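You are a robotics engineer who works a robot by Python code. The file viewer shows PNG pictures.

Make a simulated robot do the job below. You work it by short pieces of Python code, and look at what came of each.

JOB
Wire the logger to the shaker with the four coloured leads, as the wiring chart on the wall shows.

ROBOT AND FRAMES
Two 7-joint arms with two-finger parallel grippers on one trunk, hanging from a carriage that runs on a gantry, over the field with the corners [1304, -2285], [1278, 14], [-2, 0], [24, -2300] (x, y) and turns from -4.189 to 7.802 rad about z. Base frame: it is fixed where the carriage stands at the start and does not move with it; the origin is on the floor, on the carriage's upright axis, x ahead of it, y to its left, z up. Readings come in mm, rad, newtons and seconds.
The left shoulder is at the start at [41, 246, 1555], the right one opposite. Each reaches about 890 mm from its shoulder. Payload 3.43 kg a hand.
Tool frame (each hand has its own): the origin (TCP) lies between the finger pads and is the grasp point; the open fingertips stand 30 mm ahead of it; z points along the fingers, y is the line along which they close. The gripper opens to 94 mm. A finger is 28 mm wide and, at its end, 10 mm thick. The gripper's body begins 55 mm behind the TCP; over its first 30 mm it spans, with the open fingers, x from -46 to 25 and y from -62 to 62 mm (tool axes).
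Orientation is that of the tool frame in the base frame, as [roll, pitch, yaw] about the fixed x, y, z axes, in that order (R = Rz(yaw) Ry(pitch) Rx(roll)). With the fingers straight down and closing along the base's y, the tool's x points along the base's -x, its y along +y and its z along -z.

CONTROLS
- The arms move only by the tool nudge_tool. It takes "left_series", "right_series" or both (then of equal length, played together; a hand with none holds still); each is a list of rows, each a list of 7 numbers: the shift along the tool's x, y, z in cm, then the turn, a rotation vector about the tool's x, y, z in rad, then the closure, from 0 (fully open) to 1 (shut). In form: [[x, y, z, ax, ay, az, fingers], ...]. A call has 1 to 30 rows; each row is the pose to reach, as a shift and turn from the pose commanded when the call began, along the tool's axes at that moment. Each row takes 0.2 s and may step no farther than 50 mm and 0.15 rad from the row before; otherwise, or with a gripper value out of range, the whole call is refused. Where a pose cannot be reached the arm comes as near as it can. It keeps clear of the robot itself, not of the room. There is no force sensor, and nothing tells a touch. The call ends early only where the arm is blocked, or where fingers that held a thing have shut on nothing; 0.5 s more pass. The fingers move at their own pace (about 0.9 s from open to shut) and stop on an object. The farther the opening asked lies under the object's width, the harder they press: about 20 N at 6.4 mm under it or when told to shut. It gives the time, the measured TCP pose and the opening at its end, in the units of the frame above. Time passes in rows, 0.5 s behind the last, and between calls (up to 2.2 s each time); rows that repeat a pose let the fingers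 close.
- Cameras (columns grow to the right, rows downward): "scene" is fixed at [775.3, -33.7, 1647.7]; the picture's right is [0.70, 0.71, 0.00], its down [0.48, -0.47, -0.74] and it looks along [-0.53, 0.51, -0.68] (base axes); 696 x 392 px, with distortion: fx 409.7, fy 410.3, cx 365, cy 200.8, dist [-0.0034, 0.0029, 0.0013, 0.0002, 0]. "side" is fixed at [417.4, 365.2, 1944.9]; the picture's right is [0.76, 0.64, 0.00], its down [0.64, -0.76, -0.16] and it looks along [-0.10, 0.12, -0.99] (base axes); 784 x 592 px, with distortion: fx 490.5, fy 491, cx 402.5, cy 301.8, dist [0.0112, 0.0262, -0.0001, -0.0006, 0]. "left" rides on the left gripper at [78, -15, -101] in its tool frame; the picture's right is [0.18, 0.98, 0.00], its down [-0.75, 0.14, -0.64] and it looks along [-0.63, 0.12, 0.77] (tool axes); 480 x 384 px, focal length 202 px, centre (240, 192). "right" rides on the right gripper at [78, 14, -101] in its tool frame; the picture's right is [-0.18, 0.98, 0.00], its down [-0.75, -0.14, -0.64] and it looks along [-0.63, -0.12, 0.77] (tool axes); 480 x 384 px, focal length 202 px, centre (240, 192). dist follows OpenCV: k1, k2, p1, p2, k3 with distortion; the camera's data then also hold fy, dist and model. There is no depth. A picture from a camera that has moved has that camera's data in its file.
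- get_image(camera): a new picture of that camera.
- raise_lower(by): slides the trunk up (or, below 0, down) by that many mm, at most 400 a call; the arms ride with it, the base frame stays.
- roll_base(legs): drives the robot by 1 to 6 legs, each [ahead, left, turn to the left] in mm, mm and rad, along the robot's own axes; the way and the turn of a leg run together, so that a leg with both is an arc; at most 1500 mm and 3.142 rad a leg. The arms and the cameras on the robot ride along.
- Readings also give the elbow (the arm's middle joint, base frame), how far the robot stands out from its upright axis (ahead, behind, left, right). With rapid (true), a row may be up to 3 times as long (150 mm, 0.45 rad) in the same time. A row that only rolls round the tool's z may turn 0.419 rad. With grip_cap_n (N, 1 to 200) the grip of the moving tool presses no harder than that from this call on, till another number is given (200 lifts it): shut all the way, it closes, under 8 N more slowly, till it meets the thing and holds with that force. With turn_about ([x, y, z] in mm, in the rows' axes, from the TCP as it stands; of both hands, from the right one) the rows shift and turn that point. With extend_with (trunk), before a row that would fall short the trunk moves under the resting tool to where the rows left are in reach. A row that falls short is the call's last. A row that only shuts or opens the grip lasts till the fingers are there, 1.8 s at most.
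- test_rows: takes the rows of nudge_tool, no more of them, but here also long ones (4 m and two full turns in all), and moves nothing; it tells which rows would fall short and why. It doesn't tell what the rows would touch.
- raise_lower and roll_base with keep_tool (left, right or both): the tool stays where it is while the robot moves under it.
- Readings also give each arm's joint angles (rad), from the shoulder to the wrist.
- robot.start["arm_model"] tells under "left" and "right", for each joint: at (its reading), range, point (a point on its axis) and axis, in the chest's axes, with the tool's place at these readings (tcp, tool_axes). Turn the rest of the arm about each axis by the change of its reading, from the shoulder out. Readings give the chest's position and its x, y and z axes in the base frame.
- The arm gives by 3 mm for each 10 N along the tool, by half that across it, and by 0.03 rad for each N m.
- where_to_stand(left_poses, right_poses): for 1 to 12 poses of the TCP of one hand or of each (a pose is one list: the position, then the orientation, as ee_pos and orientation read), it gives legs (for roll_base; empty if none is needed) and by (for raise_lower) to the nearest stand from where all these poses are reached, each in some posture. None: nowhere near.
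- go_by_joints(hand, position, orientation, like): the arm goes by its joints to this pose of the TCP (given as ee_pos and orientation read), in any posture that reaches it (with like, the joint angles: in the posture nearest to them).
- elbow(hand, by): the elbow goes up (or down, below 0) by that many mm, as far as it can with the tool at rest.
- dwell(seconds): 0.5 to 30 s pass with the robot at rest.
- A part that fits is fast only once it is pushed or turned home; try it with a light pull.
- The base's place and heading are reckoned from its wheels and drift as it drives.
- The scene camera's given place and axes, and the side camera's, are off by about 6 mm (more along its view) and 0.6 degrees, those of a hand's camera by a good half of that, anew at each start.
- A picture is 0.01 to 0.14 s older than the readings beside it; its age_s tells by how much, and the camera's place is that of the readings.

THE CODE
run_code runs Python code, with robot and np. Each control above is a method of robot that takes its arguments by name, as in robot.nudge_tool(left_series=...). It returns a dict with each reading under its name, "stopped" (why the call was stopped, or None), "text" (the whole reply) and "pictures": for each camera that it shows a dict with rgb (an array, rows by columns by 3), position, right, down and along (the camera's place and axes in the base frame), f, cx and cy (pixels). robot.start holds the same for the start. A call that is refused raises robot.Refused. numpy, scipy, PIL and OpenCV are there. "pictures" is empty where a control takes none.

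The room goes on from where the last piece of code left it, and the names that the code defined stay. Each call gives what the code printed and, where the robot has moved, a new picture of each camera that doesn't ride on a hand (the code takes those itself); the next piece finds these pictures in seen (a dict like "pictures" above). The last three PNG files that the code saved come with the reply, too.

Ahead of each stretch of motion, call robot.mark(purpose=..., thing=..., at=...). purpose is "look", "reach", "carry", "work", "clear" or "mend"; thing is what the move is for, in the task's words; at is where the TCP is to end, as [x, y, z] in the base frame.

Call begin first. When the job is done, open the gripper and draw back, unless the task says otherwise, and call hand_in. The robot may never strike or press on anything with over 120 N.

Request:
begin()

```text
The code runs in /workdir/runs/start0.
clock: 0.0
left_ee_pos: [289.7, 362.6, 1184.1]
left_orientation: [-3.141, 0.001, 3.141]
left_gripper_width: 94.1
left_joint angles: [0.812, 1.405, -1.159, 2.299, -1.389, -0.311, 2.41]
left_elbow: [108.8, 575.3, 1507.0]
right_ee_pos: [390.6, 33.4, 1161.8]
right_orientation: [3.142, 0.002, 3.141]
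right_gripper_width: 93.7
right_joint angles: [0.197, -0.113, -0.705, 1.77, 0.103, -1.995, 0.618]
right_elbow: [129.5, -187.8, 1230.1]
trunk travel left (down, up): [-708.0, 73.0]
robot x, y, heading: [-1.4, -1.9, 0.001]
stands out: [444.0, 94.0, 649.0, 310.0]
chest position: [0.4, 0.9, 1554.7]
chest axes: [[1.0, 0.0, 0.0], [0.0, 1.0, 0.0], [0.0, 0.0, 1.0]]
at 0 s; pictures: scene, side
```

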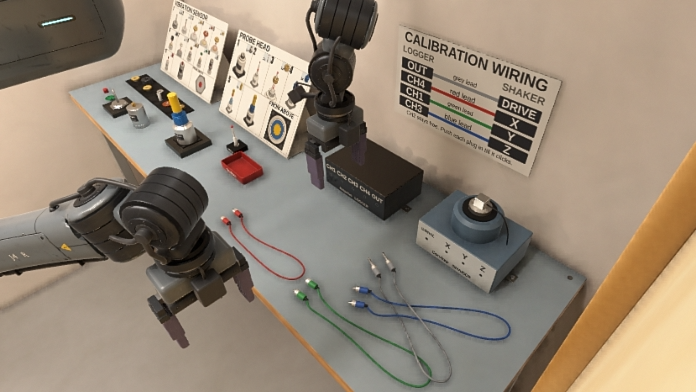

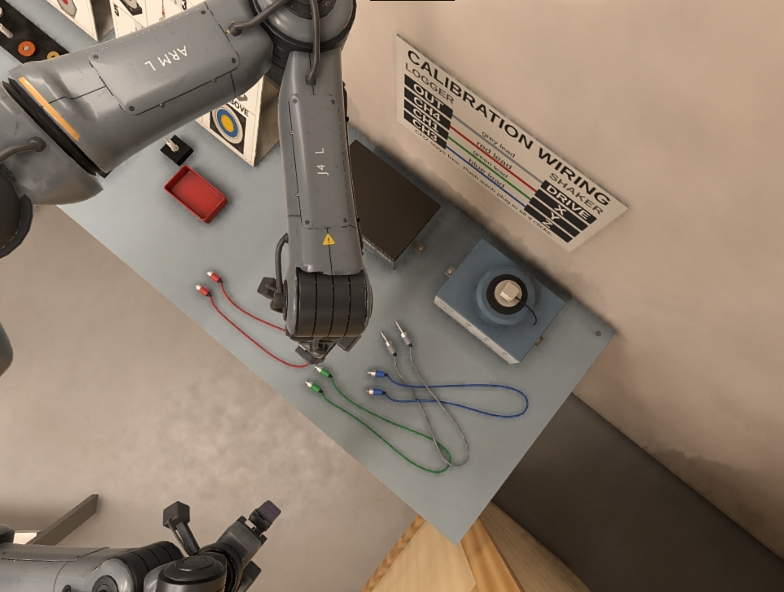

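```python
from PIL import Image
import cv2, json
print(robot.start.keys())
print(robot.start['text'])
print(robot.start['arm_model'])
P={}
for c in ['scene','side','left','right']:
    r=robot.get_image(camera=c)
    P[c]=r['pictures'][c]
    print(c,{k:v for k,v in P[c].items() if k!='rgb'})
def save(img,name,s=2,box=None):
    a=np.asarray(img)
    if box: a=a[box[1]:box[3],box[0]:box[2]]
    im=Image.fromarray(a.astype(np.uint8)); im=im.resize((int(im.width*s),int(im.height*s)),Image.LANCZOS); im.save(name)
save(P['scene']['rgb'],'a.png',4,(300,10,600,310))
save(P['left']['rgb'],'b.png',2.5)
save(P['right']['rgb'],'c.png',2.5)
```

```text
dict_keys(['stopped', 'text', 'clock', 'left_ee_pos', 'left_orientation', 'left_gripper_width', 'left_joint angles', 'left_elbow', 'right_ee_pos', 'right_orientation', 'right_gripper_width', 'right_joint angles', 'right_elbow', 'trunk travel left (down, up)', 'robot x, y, heading', 'stands out', 'chest position', 'chest axes', 'pictures', 'arm_model'])
clock: 0.0
left_ee_pos: [289.7, 362.6, 1184.1]
left_orientation: [-3.141, 0.001, 3.141]
left_gripper_width: 94.1
left_joint angles: [0.812, 1.405, -1.159, 2.299, -1.389, -0.311, 2.41]
left_elbow: [108.8, 575.3, 1507.0]
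right_ee_pos: [390.6, 33.4, 1161.8]
right_orientation: [3.142, 0.002, 3.141]
right_gripper_width: 93.7
right_joint angles: [0.197, -0.113, -0.705, 1.77, 0.103, -1.995, 0.618]
right_elbow: [129.5, -187.8, 1230.1]
trunk travel left (down, up): [-708.0, 73.0]
robot x, y, heading: [-1.4, -1.9, 0.001]
stands out: [444.0, 94.0, 649.0, 310.0]
chest position: [0.4, 0.9, 1554.7]
chest axes: [[1.0, 0.0, 0.0], [0.0, 1.0, 0.0], [0.0, 0.0, 1.0]]
{'left': {'at': [0.8114, 1.40534, -1.1589, 2.29808, -1.38858, -0.31032, 2.40995], 'range': [[-1.15192, 2.96706], [-0.40143, 2.56563], [-2.56563, 2.56563], [0.03491, 2.51327], [-1.46608, 1.46608], [-2.00713, 2.00713], [-3.00197, 3.00197]], 'point': [[40.0, 173.2, 0.0], [40.0, 246.2, 0.0], [52.1, 346.4, -11.5], [109.6, 575.6, -48.8], [306.1, 378.0, -107.2], [288.4, 362.1, -181.6], [288.3, 362.1, -236.6]], 'axis': [[0.0, -1.0, 0.0], [0.6885, 0.0, 0.7252], [-0.1194, -0.9864, 0.1133], [-0.3446, -0.0659, -0.9365], [-0.7083, -0.6365, 0.3054], [-0.6684, 0.7438, 0.0001], [0.0001, -0.0001, 1.0]], 'slides': [False, False, False, False, False, False, False], 'tcp': [288.3, 362.1, -371.6], 'tool_axes': [[-1.0, -0.0003, 0.0001], [-0.0003, 1.0, 0.0001], [-0.0001, 0.0001, -1.0]]}, 'right': {'at': [0.19687, -0.11362, -0.70459, 1.77011, 0.10228, -1.99491, 0.61767], 'range': [[-1.15192, 2.96706], [-0.40143, 2.56563], [-2.56563, 2.56563], [0.03491, 2.51327], [-1.46608, 1.46608], [-2.00713, 2.00713], [-3.00197, 3.00197]], 'point': [[40.0, -173.2, 0.0], [40.0, -246.2, 0.0], [59.7, -234.7, -99.0], [128.7, -187.7, -323.2], [331.7, -8.0, -235.8], [389.7, 33.2, -203.6], [389.7, 33.2, -258.6]], 'axis': [[0.0, -1.0, 0.0], [-0.9807, 0.0, -0.1956], [0.1943, 0.1133, -0.9744], [0.6521, -0.757, 0.042], [0.3356, 0.2385, -0.9113], [0.5792, -0.8152, -0.0001], [0.0001, 0.0002, -1.0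]], 'slides': [False, False, False, False, False, False, False], 'tcp': [389.8, 33.3, -393.6], 'tool_axes': [[-1.0, -0.0001, -0.0001], [-0.0001, 1.0, 0.0002], [0.0001, 0.0002, -1.0]]}}
scene {'position': array([ 775.3,  -33.7, 1647.7]), 'right': array([0.6998, 0.7143, 0.    ]), 'down': array([ 0.4841, -0.4743, -0.7353]), 'along': array([-0.5252,  0.5146, -0.6777]), 'f': 409.7, 'cx': 365.0, 'cy': 200.8, 'fy': 410.3, 'dist': array([-0.0034,  0.0029,  0.0013,  0.0002,  0.    ]), 'model': 'radial', 'age_s': 0.054}
side {'position': array([ 417.4,  365.2, 1944.9]), 'right': array([0.7649, 0.6441, 0.    ]), 'down': array([ 0.6361, -0.7554, -0.1573]), 'along': array([-0.1013,  0.1203, -0.9876]), 'f': 490.5, 'cx': 402.5, 'cy': 301.8, 'fy': 491.0, 'dist': array([ 0.0112,  0.0262, -0.0001, -0.0006,  0.    ]), 'model': 'radial', 'age_s': 0.05}
left {'position': array([ 210. ,  348.1, 1283.5]), 'right': array([-1.828e-01,  9.831e-01,  6.000e-04]), 'down': array([0.7535, 0.1397, 0.6424]), 'along': array([ 0.6314,  0.1179, -0.7663]), 'f': 202.2, 'cx': 240.0, 'cy': 192.0, 'age_s': 0.038}
right {'position': array([ 313. ,   48.3, 1263. ]), 'right': array([ 0.1849,  0.9827, -0.    ]), 'down': array([ 0.7533, -0.1417,  0.6422]), 'along': array([ 0.631 , -0.1187, -0.7665]), 'f': 202.2, 'cx': 240.0, 'cy': 192.0, 'age_s': 0.032}
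at 0 s; pictures: a.png, b.png, c.png
```

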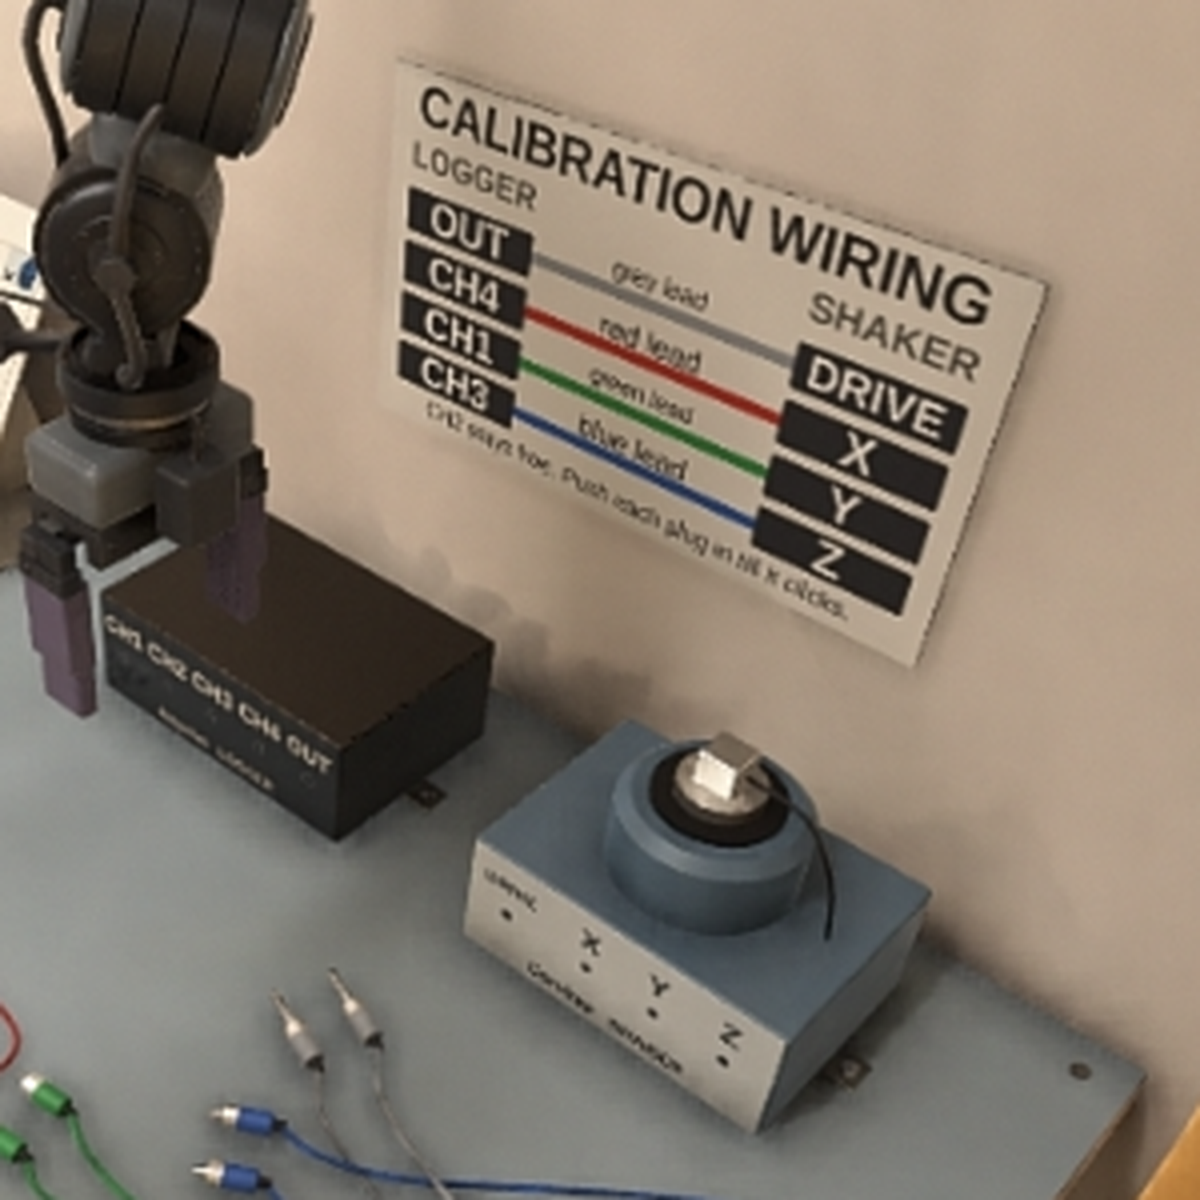

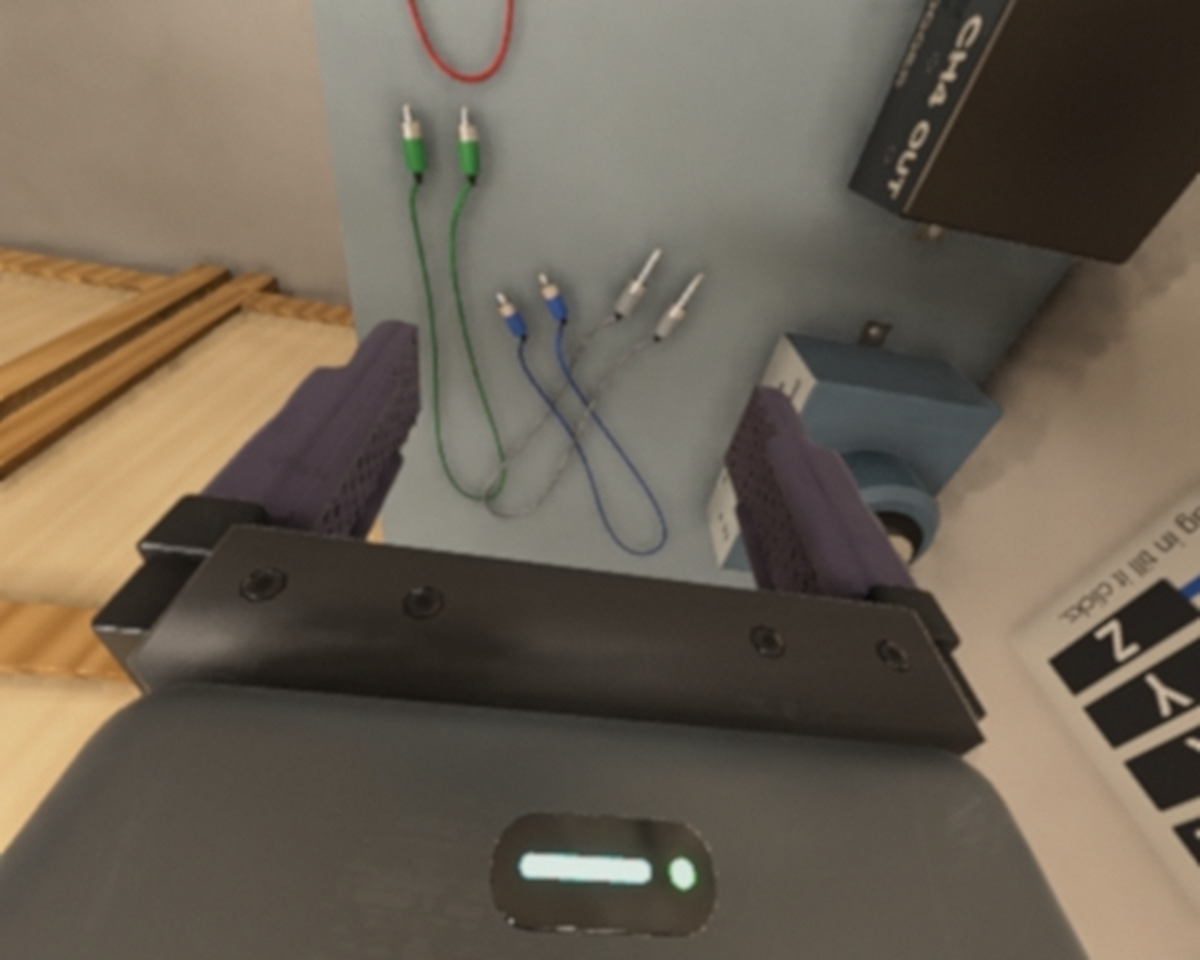

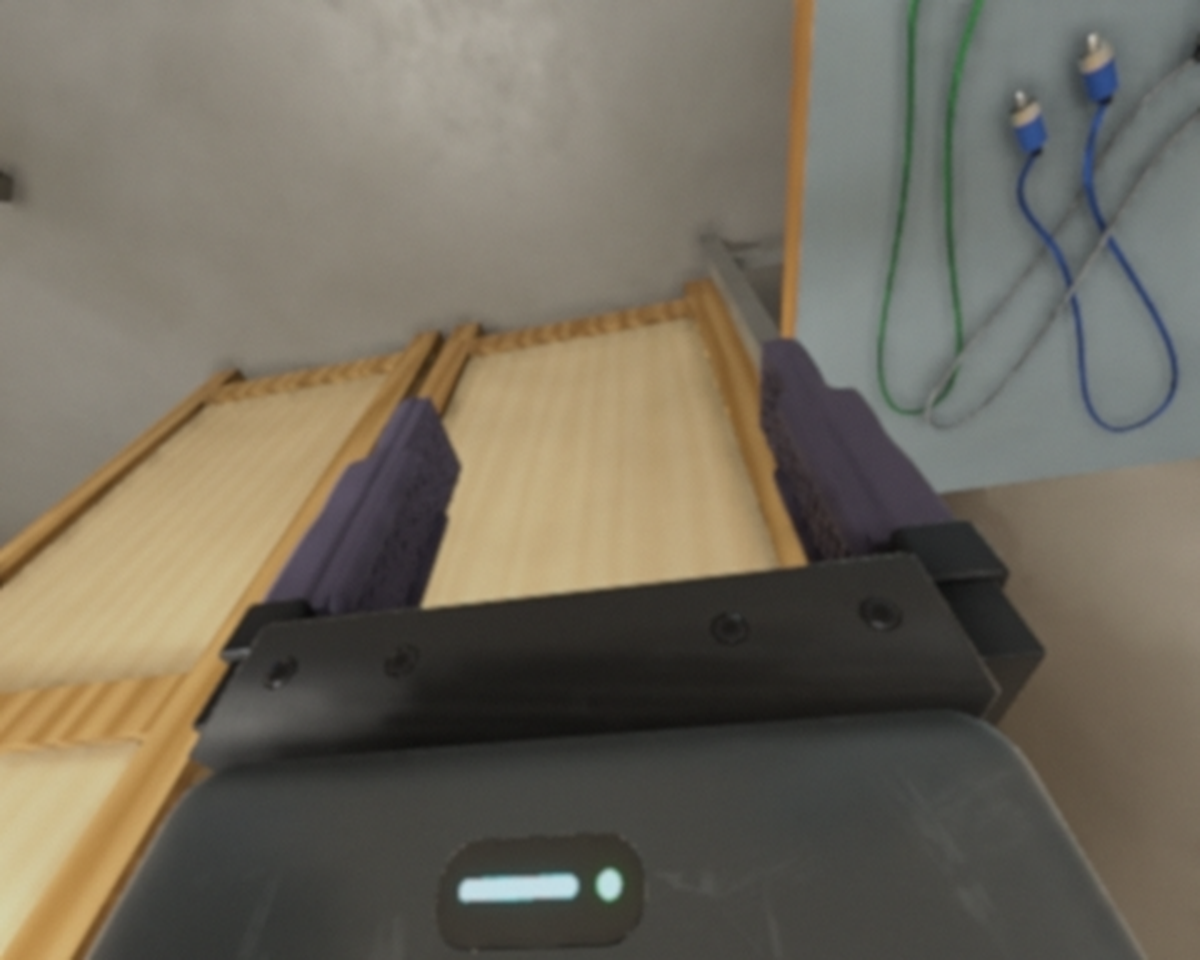

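```python
from PIL import ImageDraw
from scipy.spatial.transform import Rotation as Rot
def grid(img,name,box,s=6,step=10,gain=1.0,gamma=1.0,pts=None):
    a=np.asarray(img).astype(float)
    a=a[box[1]:box[3],box[0]:box[2]]
    a=np.clip(255*(a*gain/255)**gamma,0,255)
    im=Image.fromarray(a.astype(np.uint8)); im=im.resize((int(im.width*s),int(im.height*s)),Image.BICUBIC)
    d=ImageDraw.Draw(im)
    for x in range((box[0]//step+1)*step,box[2],step):
        X=(x-box[0]+.5)*s; d.line([X,0,X,8],fill=(255,255,0)); d.text((X-8,9),str(x),fill=(255,255,0))
        for y in range((box[1]//step+1)*step,box[3],step):
            Y=(y-box[1]+.5)*s; d.point([X,Y],fill=(255,255,0))
    for y in range((box[1]//step+1)*step,box[3],step):
        Y=(y-box[1]+.5)*s; d.line([0,Y,8,Y],fill=(255,255,0)); d.text((10,Y-5),str(y),fill=(255,255,0))
    if pts is not None:
        for p in pts:
            X=(p[0]-box[0]+.5)*s;Y=(p[1]-box[1]+.5)*s
            d.line([X-4,Y,X+4,Y],fill=(255,0,255)); d.line([X,Y-4,X,Y+4],fill=(255,0,255))
    im.save(name)
grid(P['side']['rgb'],'a.png',(280,300,440,420),8)
grid(P['scene']['rgb'],'b.png',(280,240,440,340),8)
grid(P['left']['rgb'],'c.png',(140,20,300,160),8)
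```

```text
at 0 s; pictures: a.png, b.png, c.png
```

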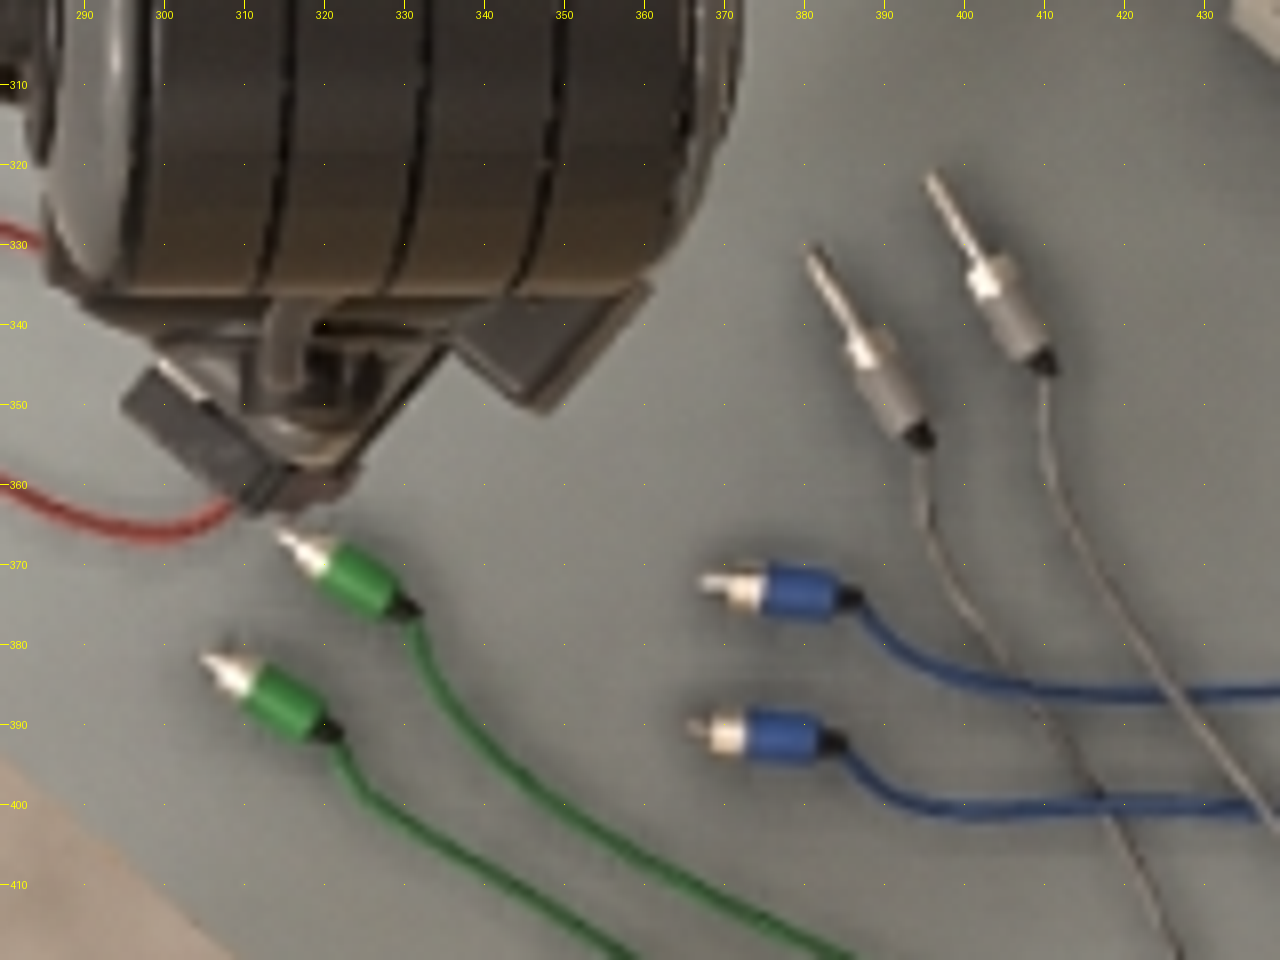

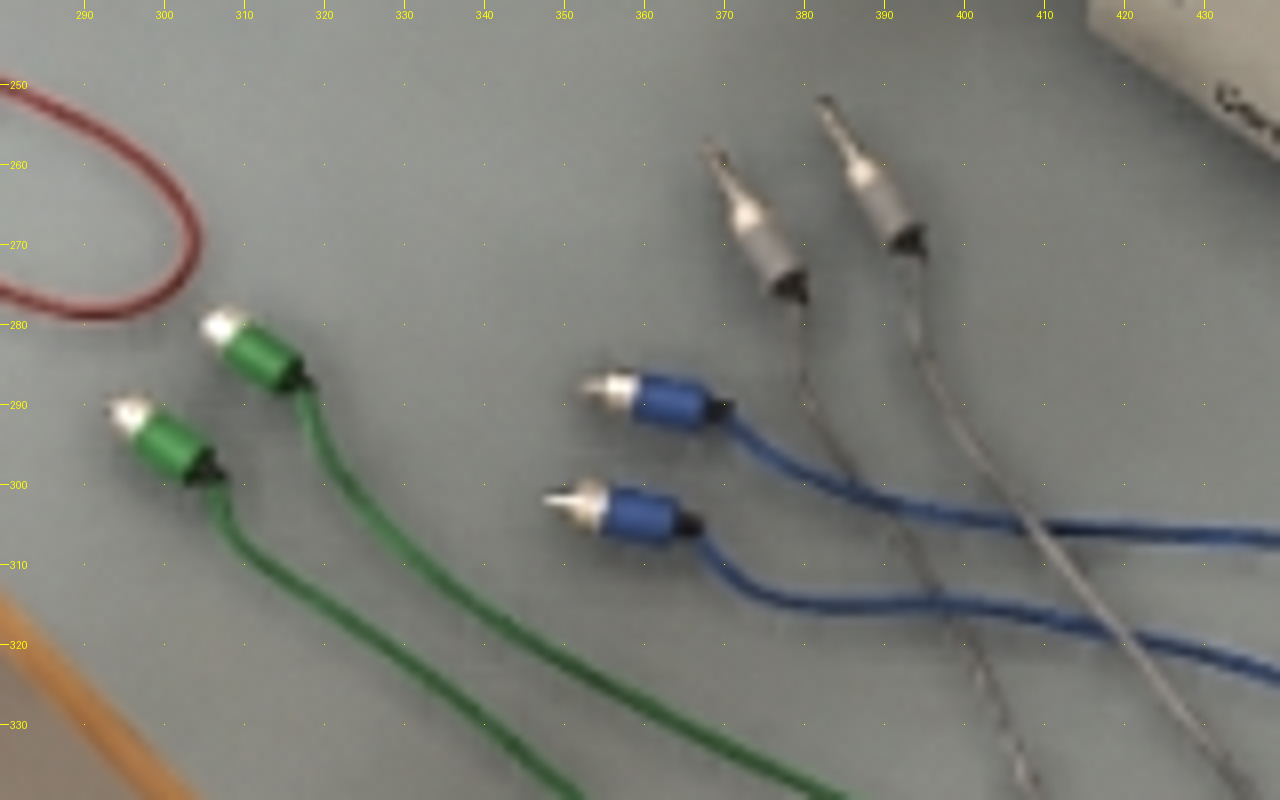

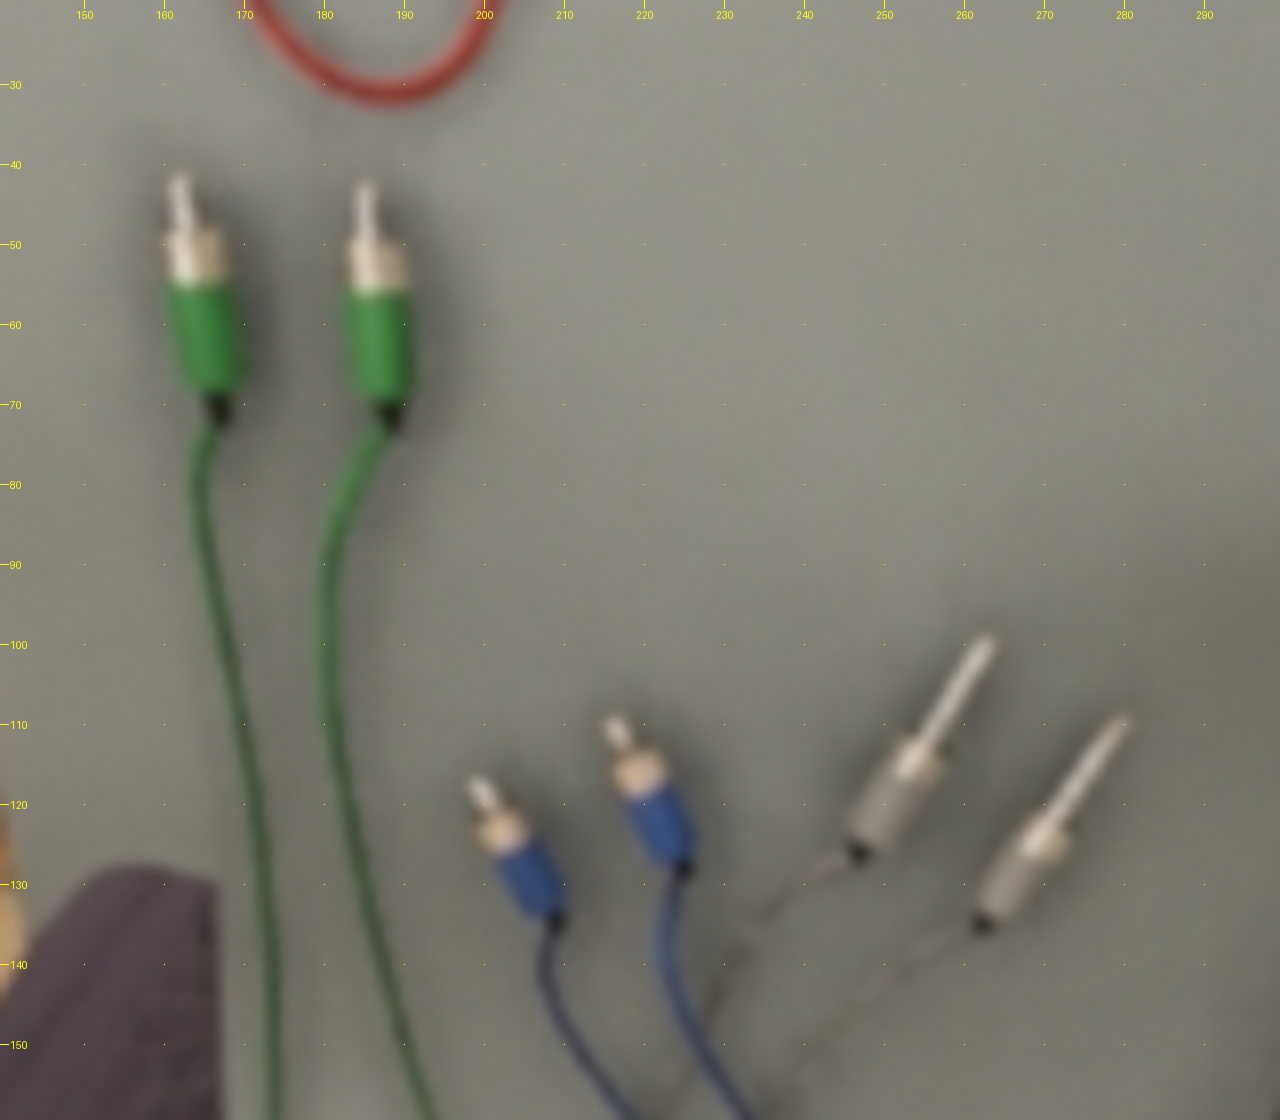

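```python
def camR(c): return np.array([c['right'],c['down'],c['along']]).T
def K(c): return np.array([[c['f'],0,c['cx']],[0,c.get('fy',c['f']),c['cy']],[0,0,1.]])
def ray(c,uv):
    d=c.get('dist',np.zeros(5))
    n=cv2.undistortPoints(np.array([[uv]],float),K(c),np.array(d,float))[0,0]
    v=camR(c)@np.array([n[0],n[1],1.]); return np.array(c['position'],float),v/np.linalg.norm(v)
def proj(c,X):
    X=np.atleast_2d(np.array(X,float))
    Y=(X-c['position'])@np.linalg.inv(camR(c)).T
    uv,_=cv2.projectPoints(Y,np.zeros(3),np.zeros(3),K(c),np.array(c.get('dist',np.zeros(5)),float))
    return uv[:,0]
def tri(obs):
    A=np.zeros((3,3));b=np.zeros(3)
    for c,uv in obs:
        o,d=ray(c,uv);M=np.eye(3)-np.outer(d,d);A+=M;b+=M@o
    X=np.linalg.solve(A,b)
    return X,[np.round(proj(c,X)[0]-uv,1) for c,uv in obs]
def onz(c,uv,z):
    o,d=ray(c,uv);return o+d*(z-o[2])/d[2]
np.set_printoptions(precision=2,suppress=True,linewidth=150)
S0=P.copy()
obs0={
'g1b':dict(side=(320.3,390.7),scene=(305,298.3),left=(166.8,70.8)),
'g2b':dict(side=(330,375.5),scene=(316,286.7),left=(188.2,71.5)),
'b1b':dict(side=(383.4,392.2),scene=(365.5,305),left=(209,134.5),right=(413.8,60.5)),
'b2b':dict(side=(385.6,374.2),scene=(369.3,290.6),left=(225,128),right=(442,40)),
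'y1b':dict(side=(394.5,353.8),scene=(378.2,275.3),left=(246.8,126)),
'y2b':dict(side=(409.8,344.7),scene=(393,269.5),left=(262.3,135)),
'y1t':dict(side=(380.7,330.5),scene=(368,257.3),left=(263.2,99.3)),
'y2t':dict(side=(395.6,321),scene=(382.2,251.7),left=(280.3,109)),
'b1t':dict(side=(365.3,390.2),scene=(347.7,301.8),left=(198.7,116.8)),
'b2t':dict(side=(367,372.2),scene=(352,287.6),left=(215.8,109.3)),
'g1t':dict(side=(304.8,381.4),left=(161.8,41.3)),
'g2t':dict(side=(314.3,366),left=(185,42.3)),
}
for k,o in obs0.items():
    X,e=tri([(S0[c],uv) for c,uv in o.items()]);print(k,X,e)
grid(P['side']['rgb'],'a.png',(330,130,580,380),5)
grid(P['scene']['rgb'],'b.png',(315,130,540,300),6,gamma=0.6)
grid(P['right']['rgb'],'c.png',(330,0,480,190),6)
```

```text
g1b [299.89 234.86 866.42] [array([1.8, 0.6]), array([-2.9, -0.4]), array([1.9, 0.9])]
g2b [293.94 272.4  866.71] [array([1.5, 0.6]), array([-2.6, -0.2]), array([1.7, 0.9])]
b1b [408.39 319.56 867.96] [array([2.3, 1.5]), array([-2.5, -0.4]), array([1.3, 1.7]), array([-0.1, -3.1])]
b2b [387.34 352.01 868.55] [array([2.4, 1.5]), array([-2.5, -0.6]), array([1.5, 1.8]), array([-0.5, -3.1])]
y1b [371.88 397.13 866.6 ] [array([1.5, 1.3]), array([-2.4, -0. ]), array([1.9, 0.3])]
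y2b [385.   434.11 867.01] [array([1.6, 1.3]), array([-2.4,  0. ]), array([1.7, 0.2])]
y1t [315.2  417.9  864.71] [array([1.8, 0.8]), array([-2.8,  0.2]), array([1.9, 0.7])]
y2t [326.87 455.98 863.93] [array([2. , 0.6]), array([-2.7,  0.3]), array([1.5, 0.6])]
b1t [373.14 296.81 864.79] [array([1.2, 1. ]), array([-3.1, -0. ]), array([2.3, 1.1])]
b2t [351.57 329.27 864.33] [array([1.8, 0.9]), array([-3.3, -0. ]), array([2.1, 0.9])]
g1t [257.17 226.35 868.02] [array([-0.3,  0.1]), array([0.3, 0.3])]
g2t [251.25 264.36 869.85] [array([-0.2,  0.1]), array([0.3, 0.2])]
at 0 s; pictures: a.png, b.png, c.png
```

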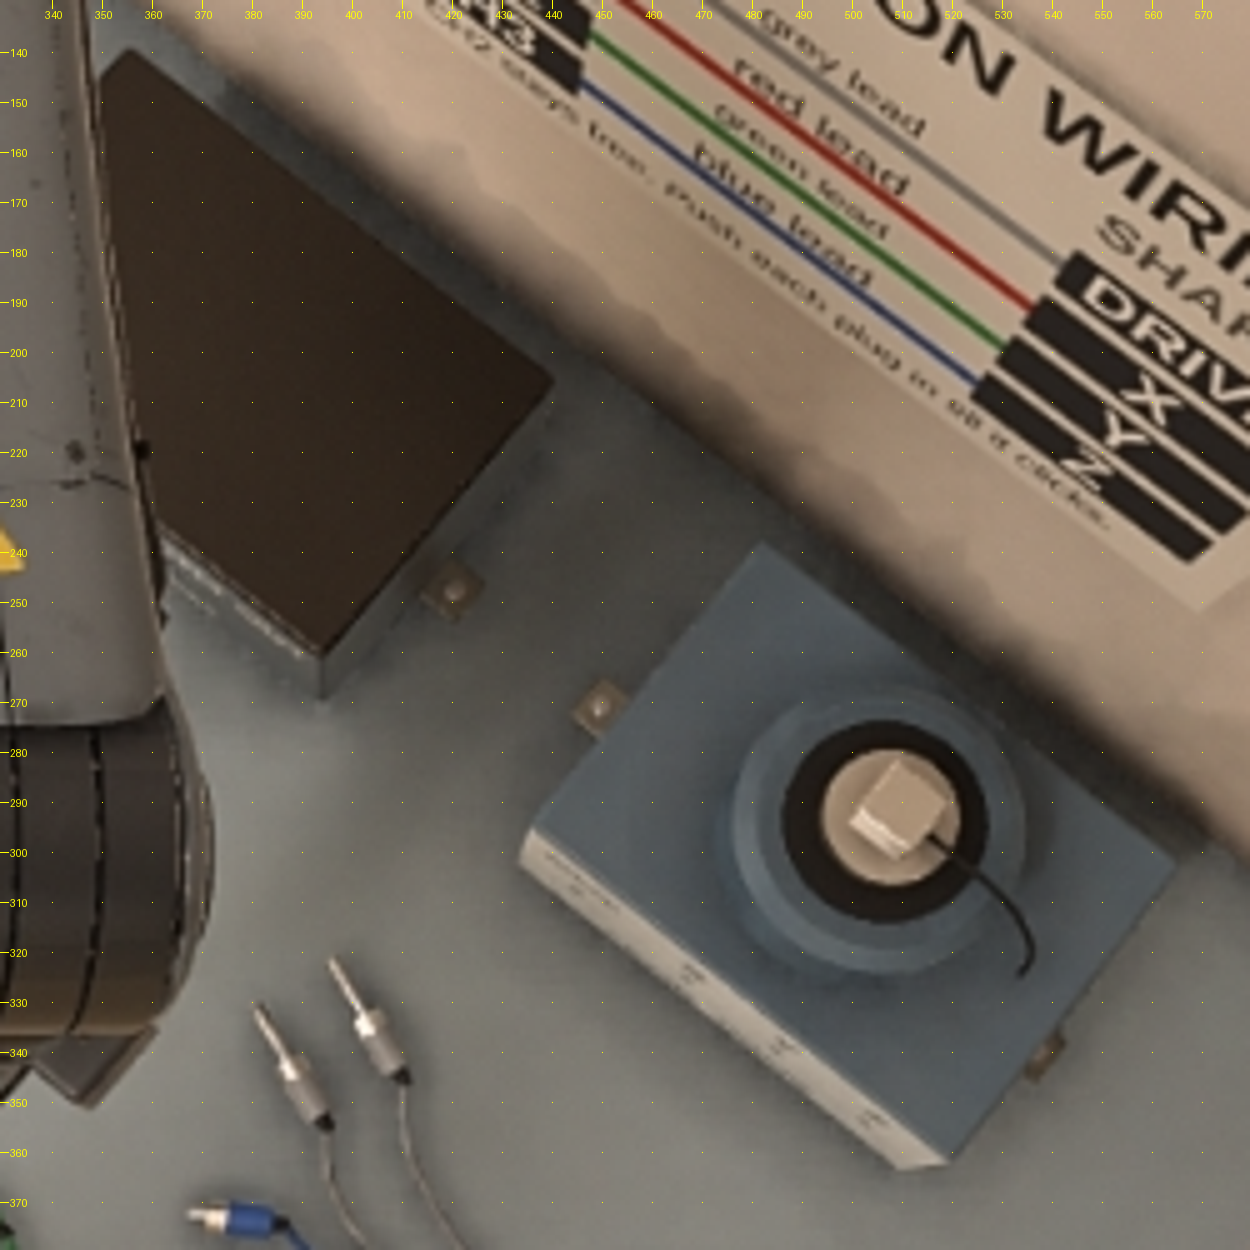

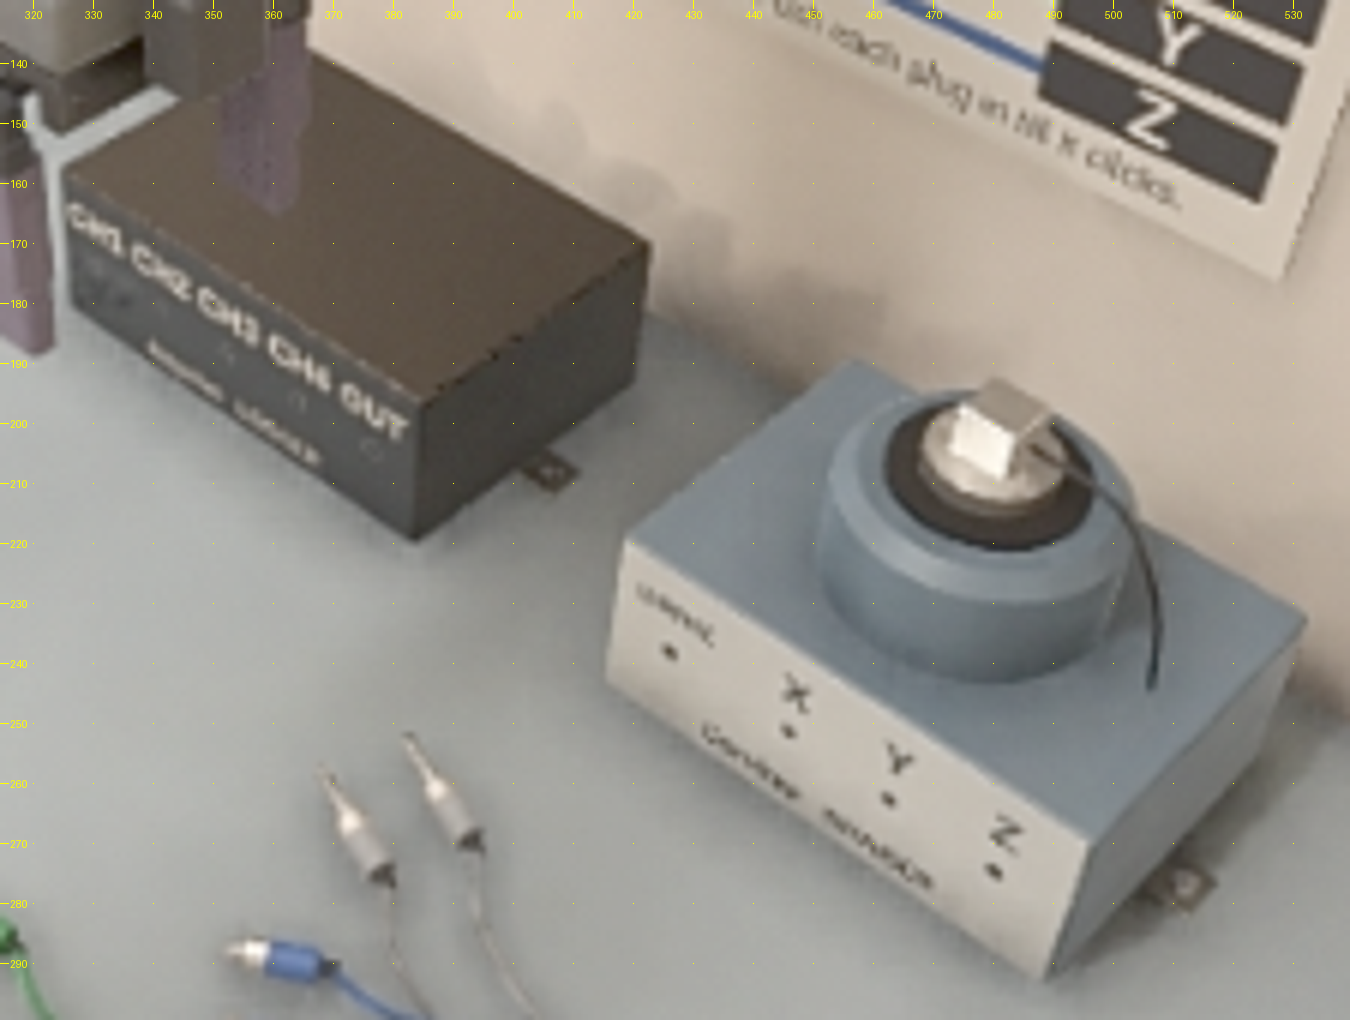

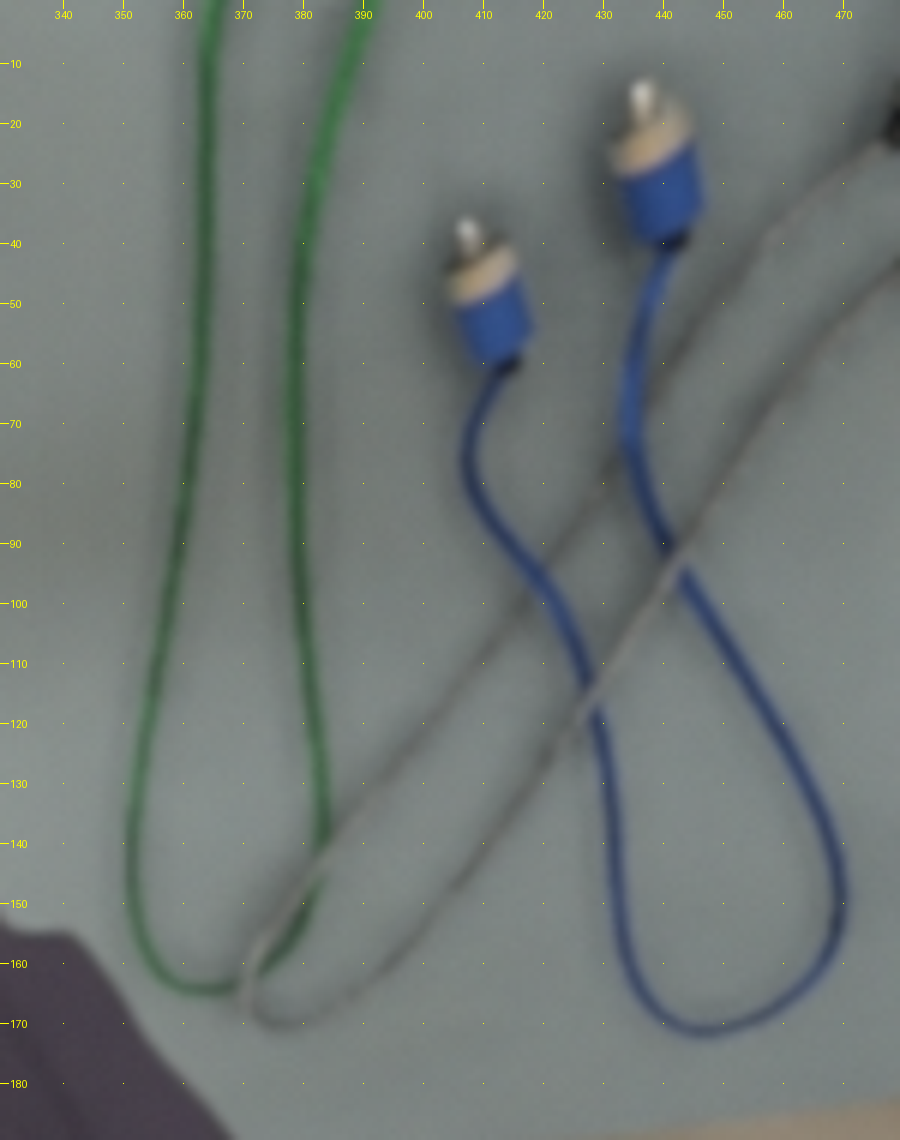

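```python
r=robot.get_image(camera='left'); print(r['text']); print({k:v for k,v in r['pictures']['left'].items() if k!='rgb'}); print(r.keys())
print(np.abs(r['pictures']['left']['rgb'].astype(float)-P['left']['rgb']).mean())
grid(P['left']['rgb'],'a.png',(270,0,480,240),5,gamma=0.7)
grid(P['side']['rgb'],'b.png',(150,150,300,320),7)
grid(P['scene']['rgb'],'c.png',(200,130,320,250),8)
```

```text
taken
{'position': array([ 210. ,  348.1, 1283.5]), 'right': array([-0.18,  0.98,  0.  ]), 'down': array([0.75, 0.14, 0.64]), 'along': array([ 0.63,  0.12, -0.77]), 'f': 202.2, 'cx': 240.0, 'cy': 192.0, 'age_s': 0.038}
dict_keys(['stopped', 'text', 'taken', 'pictures'])
7.850188078703703
at 0 s; pictures: a.png, b.png, c.png
```

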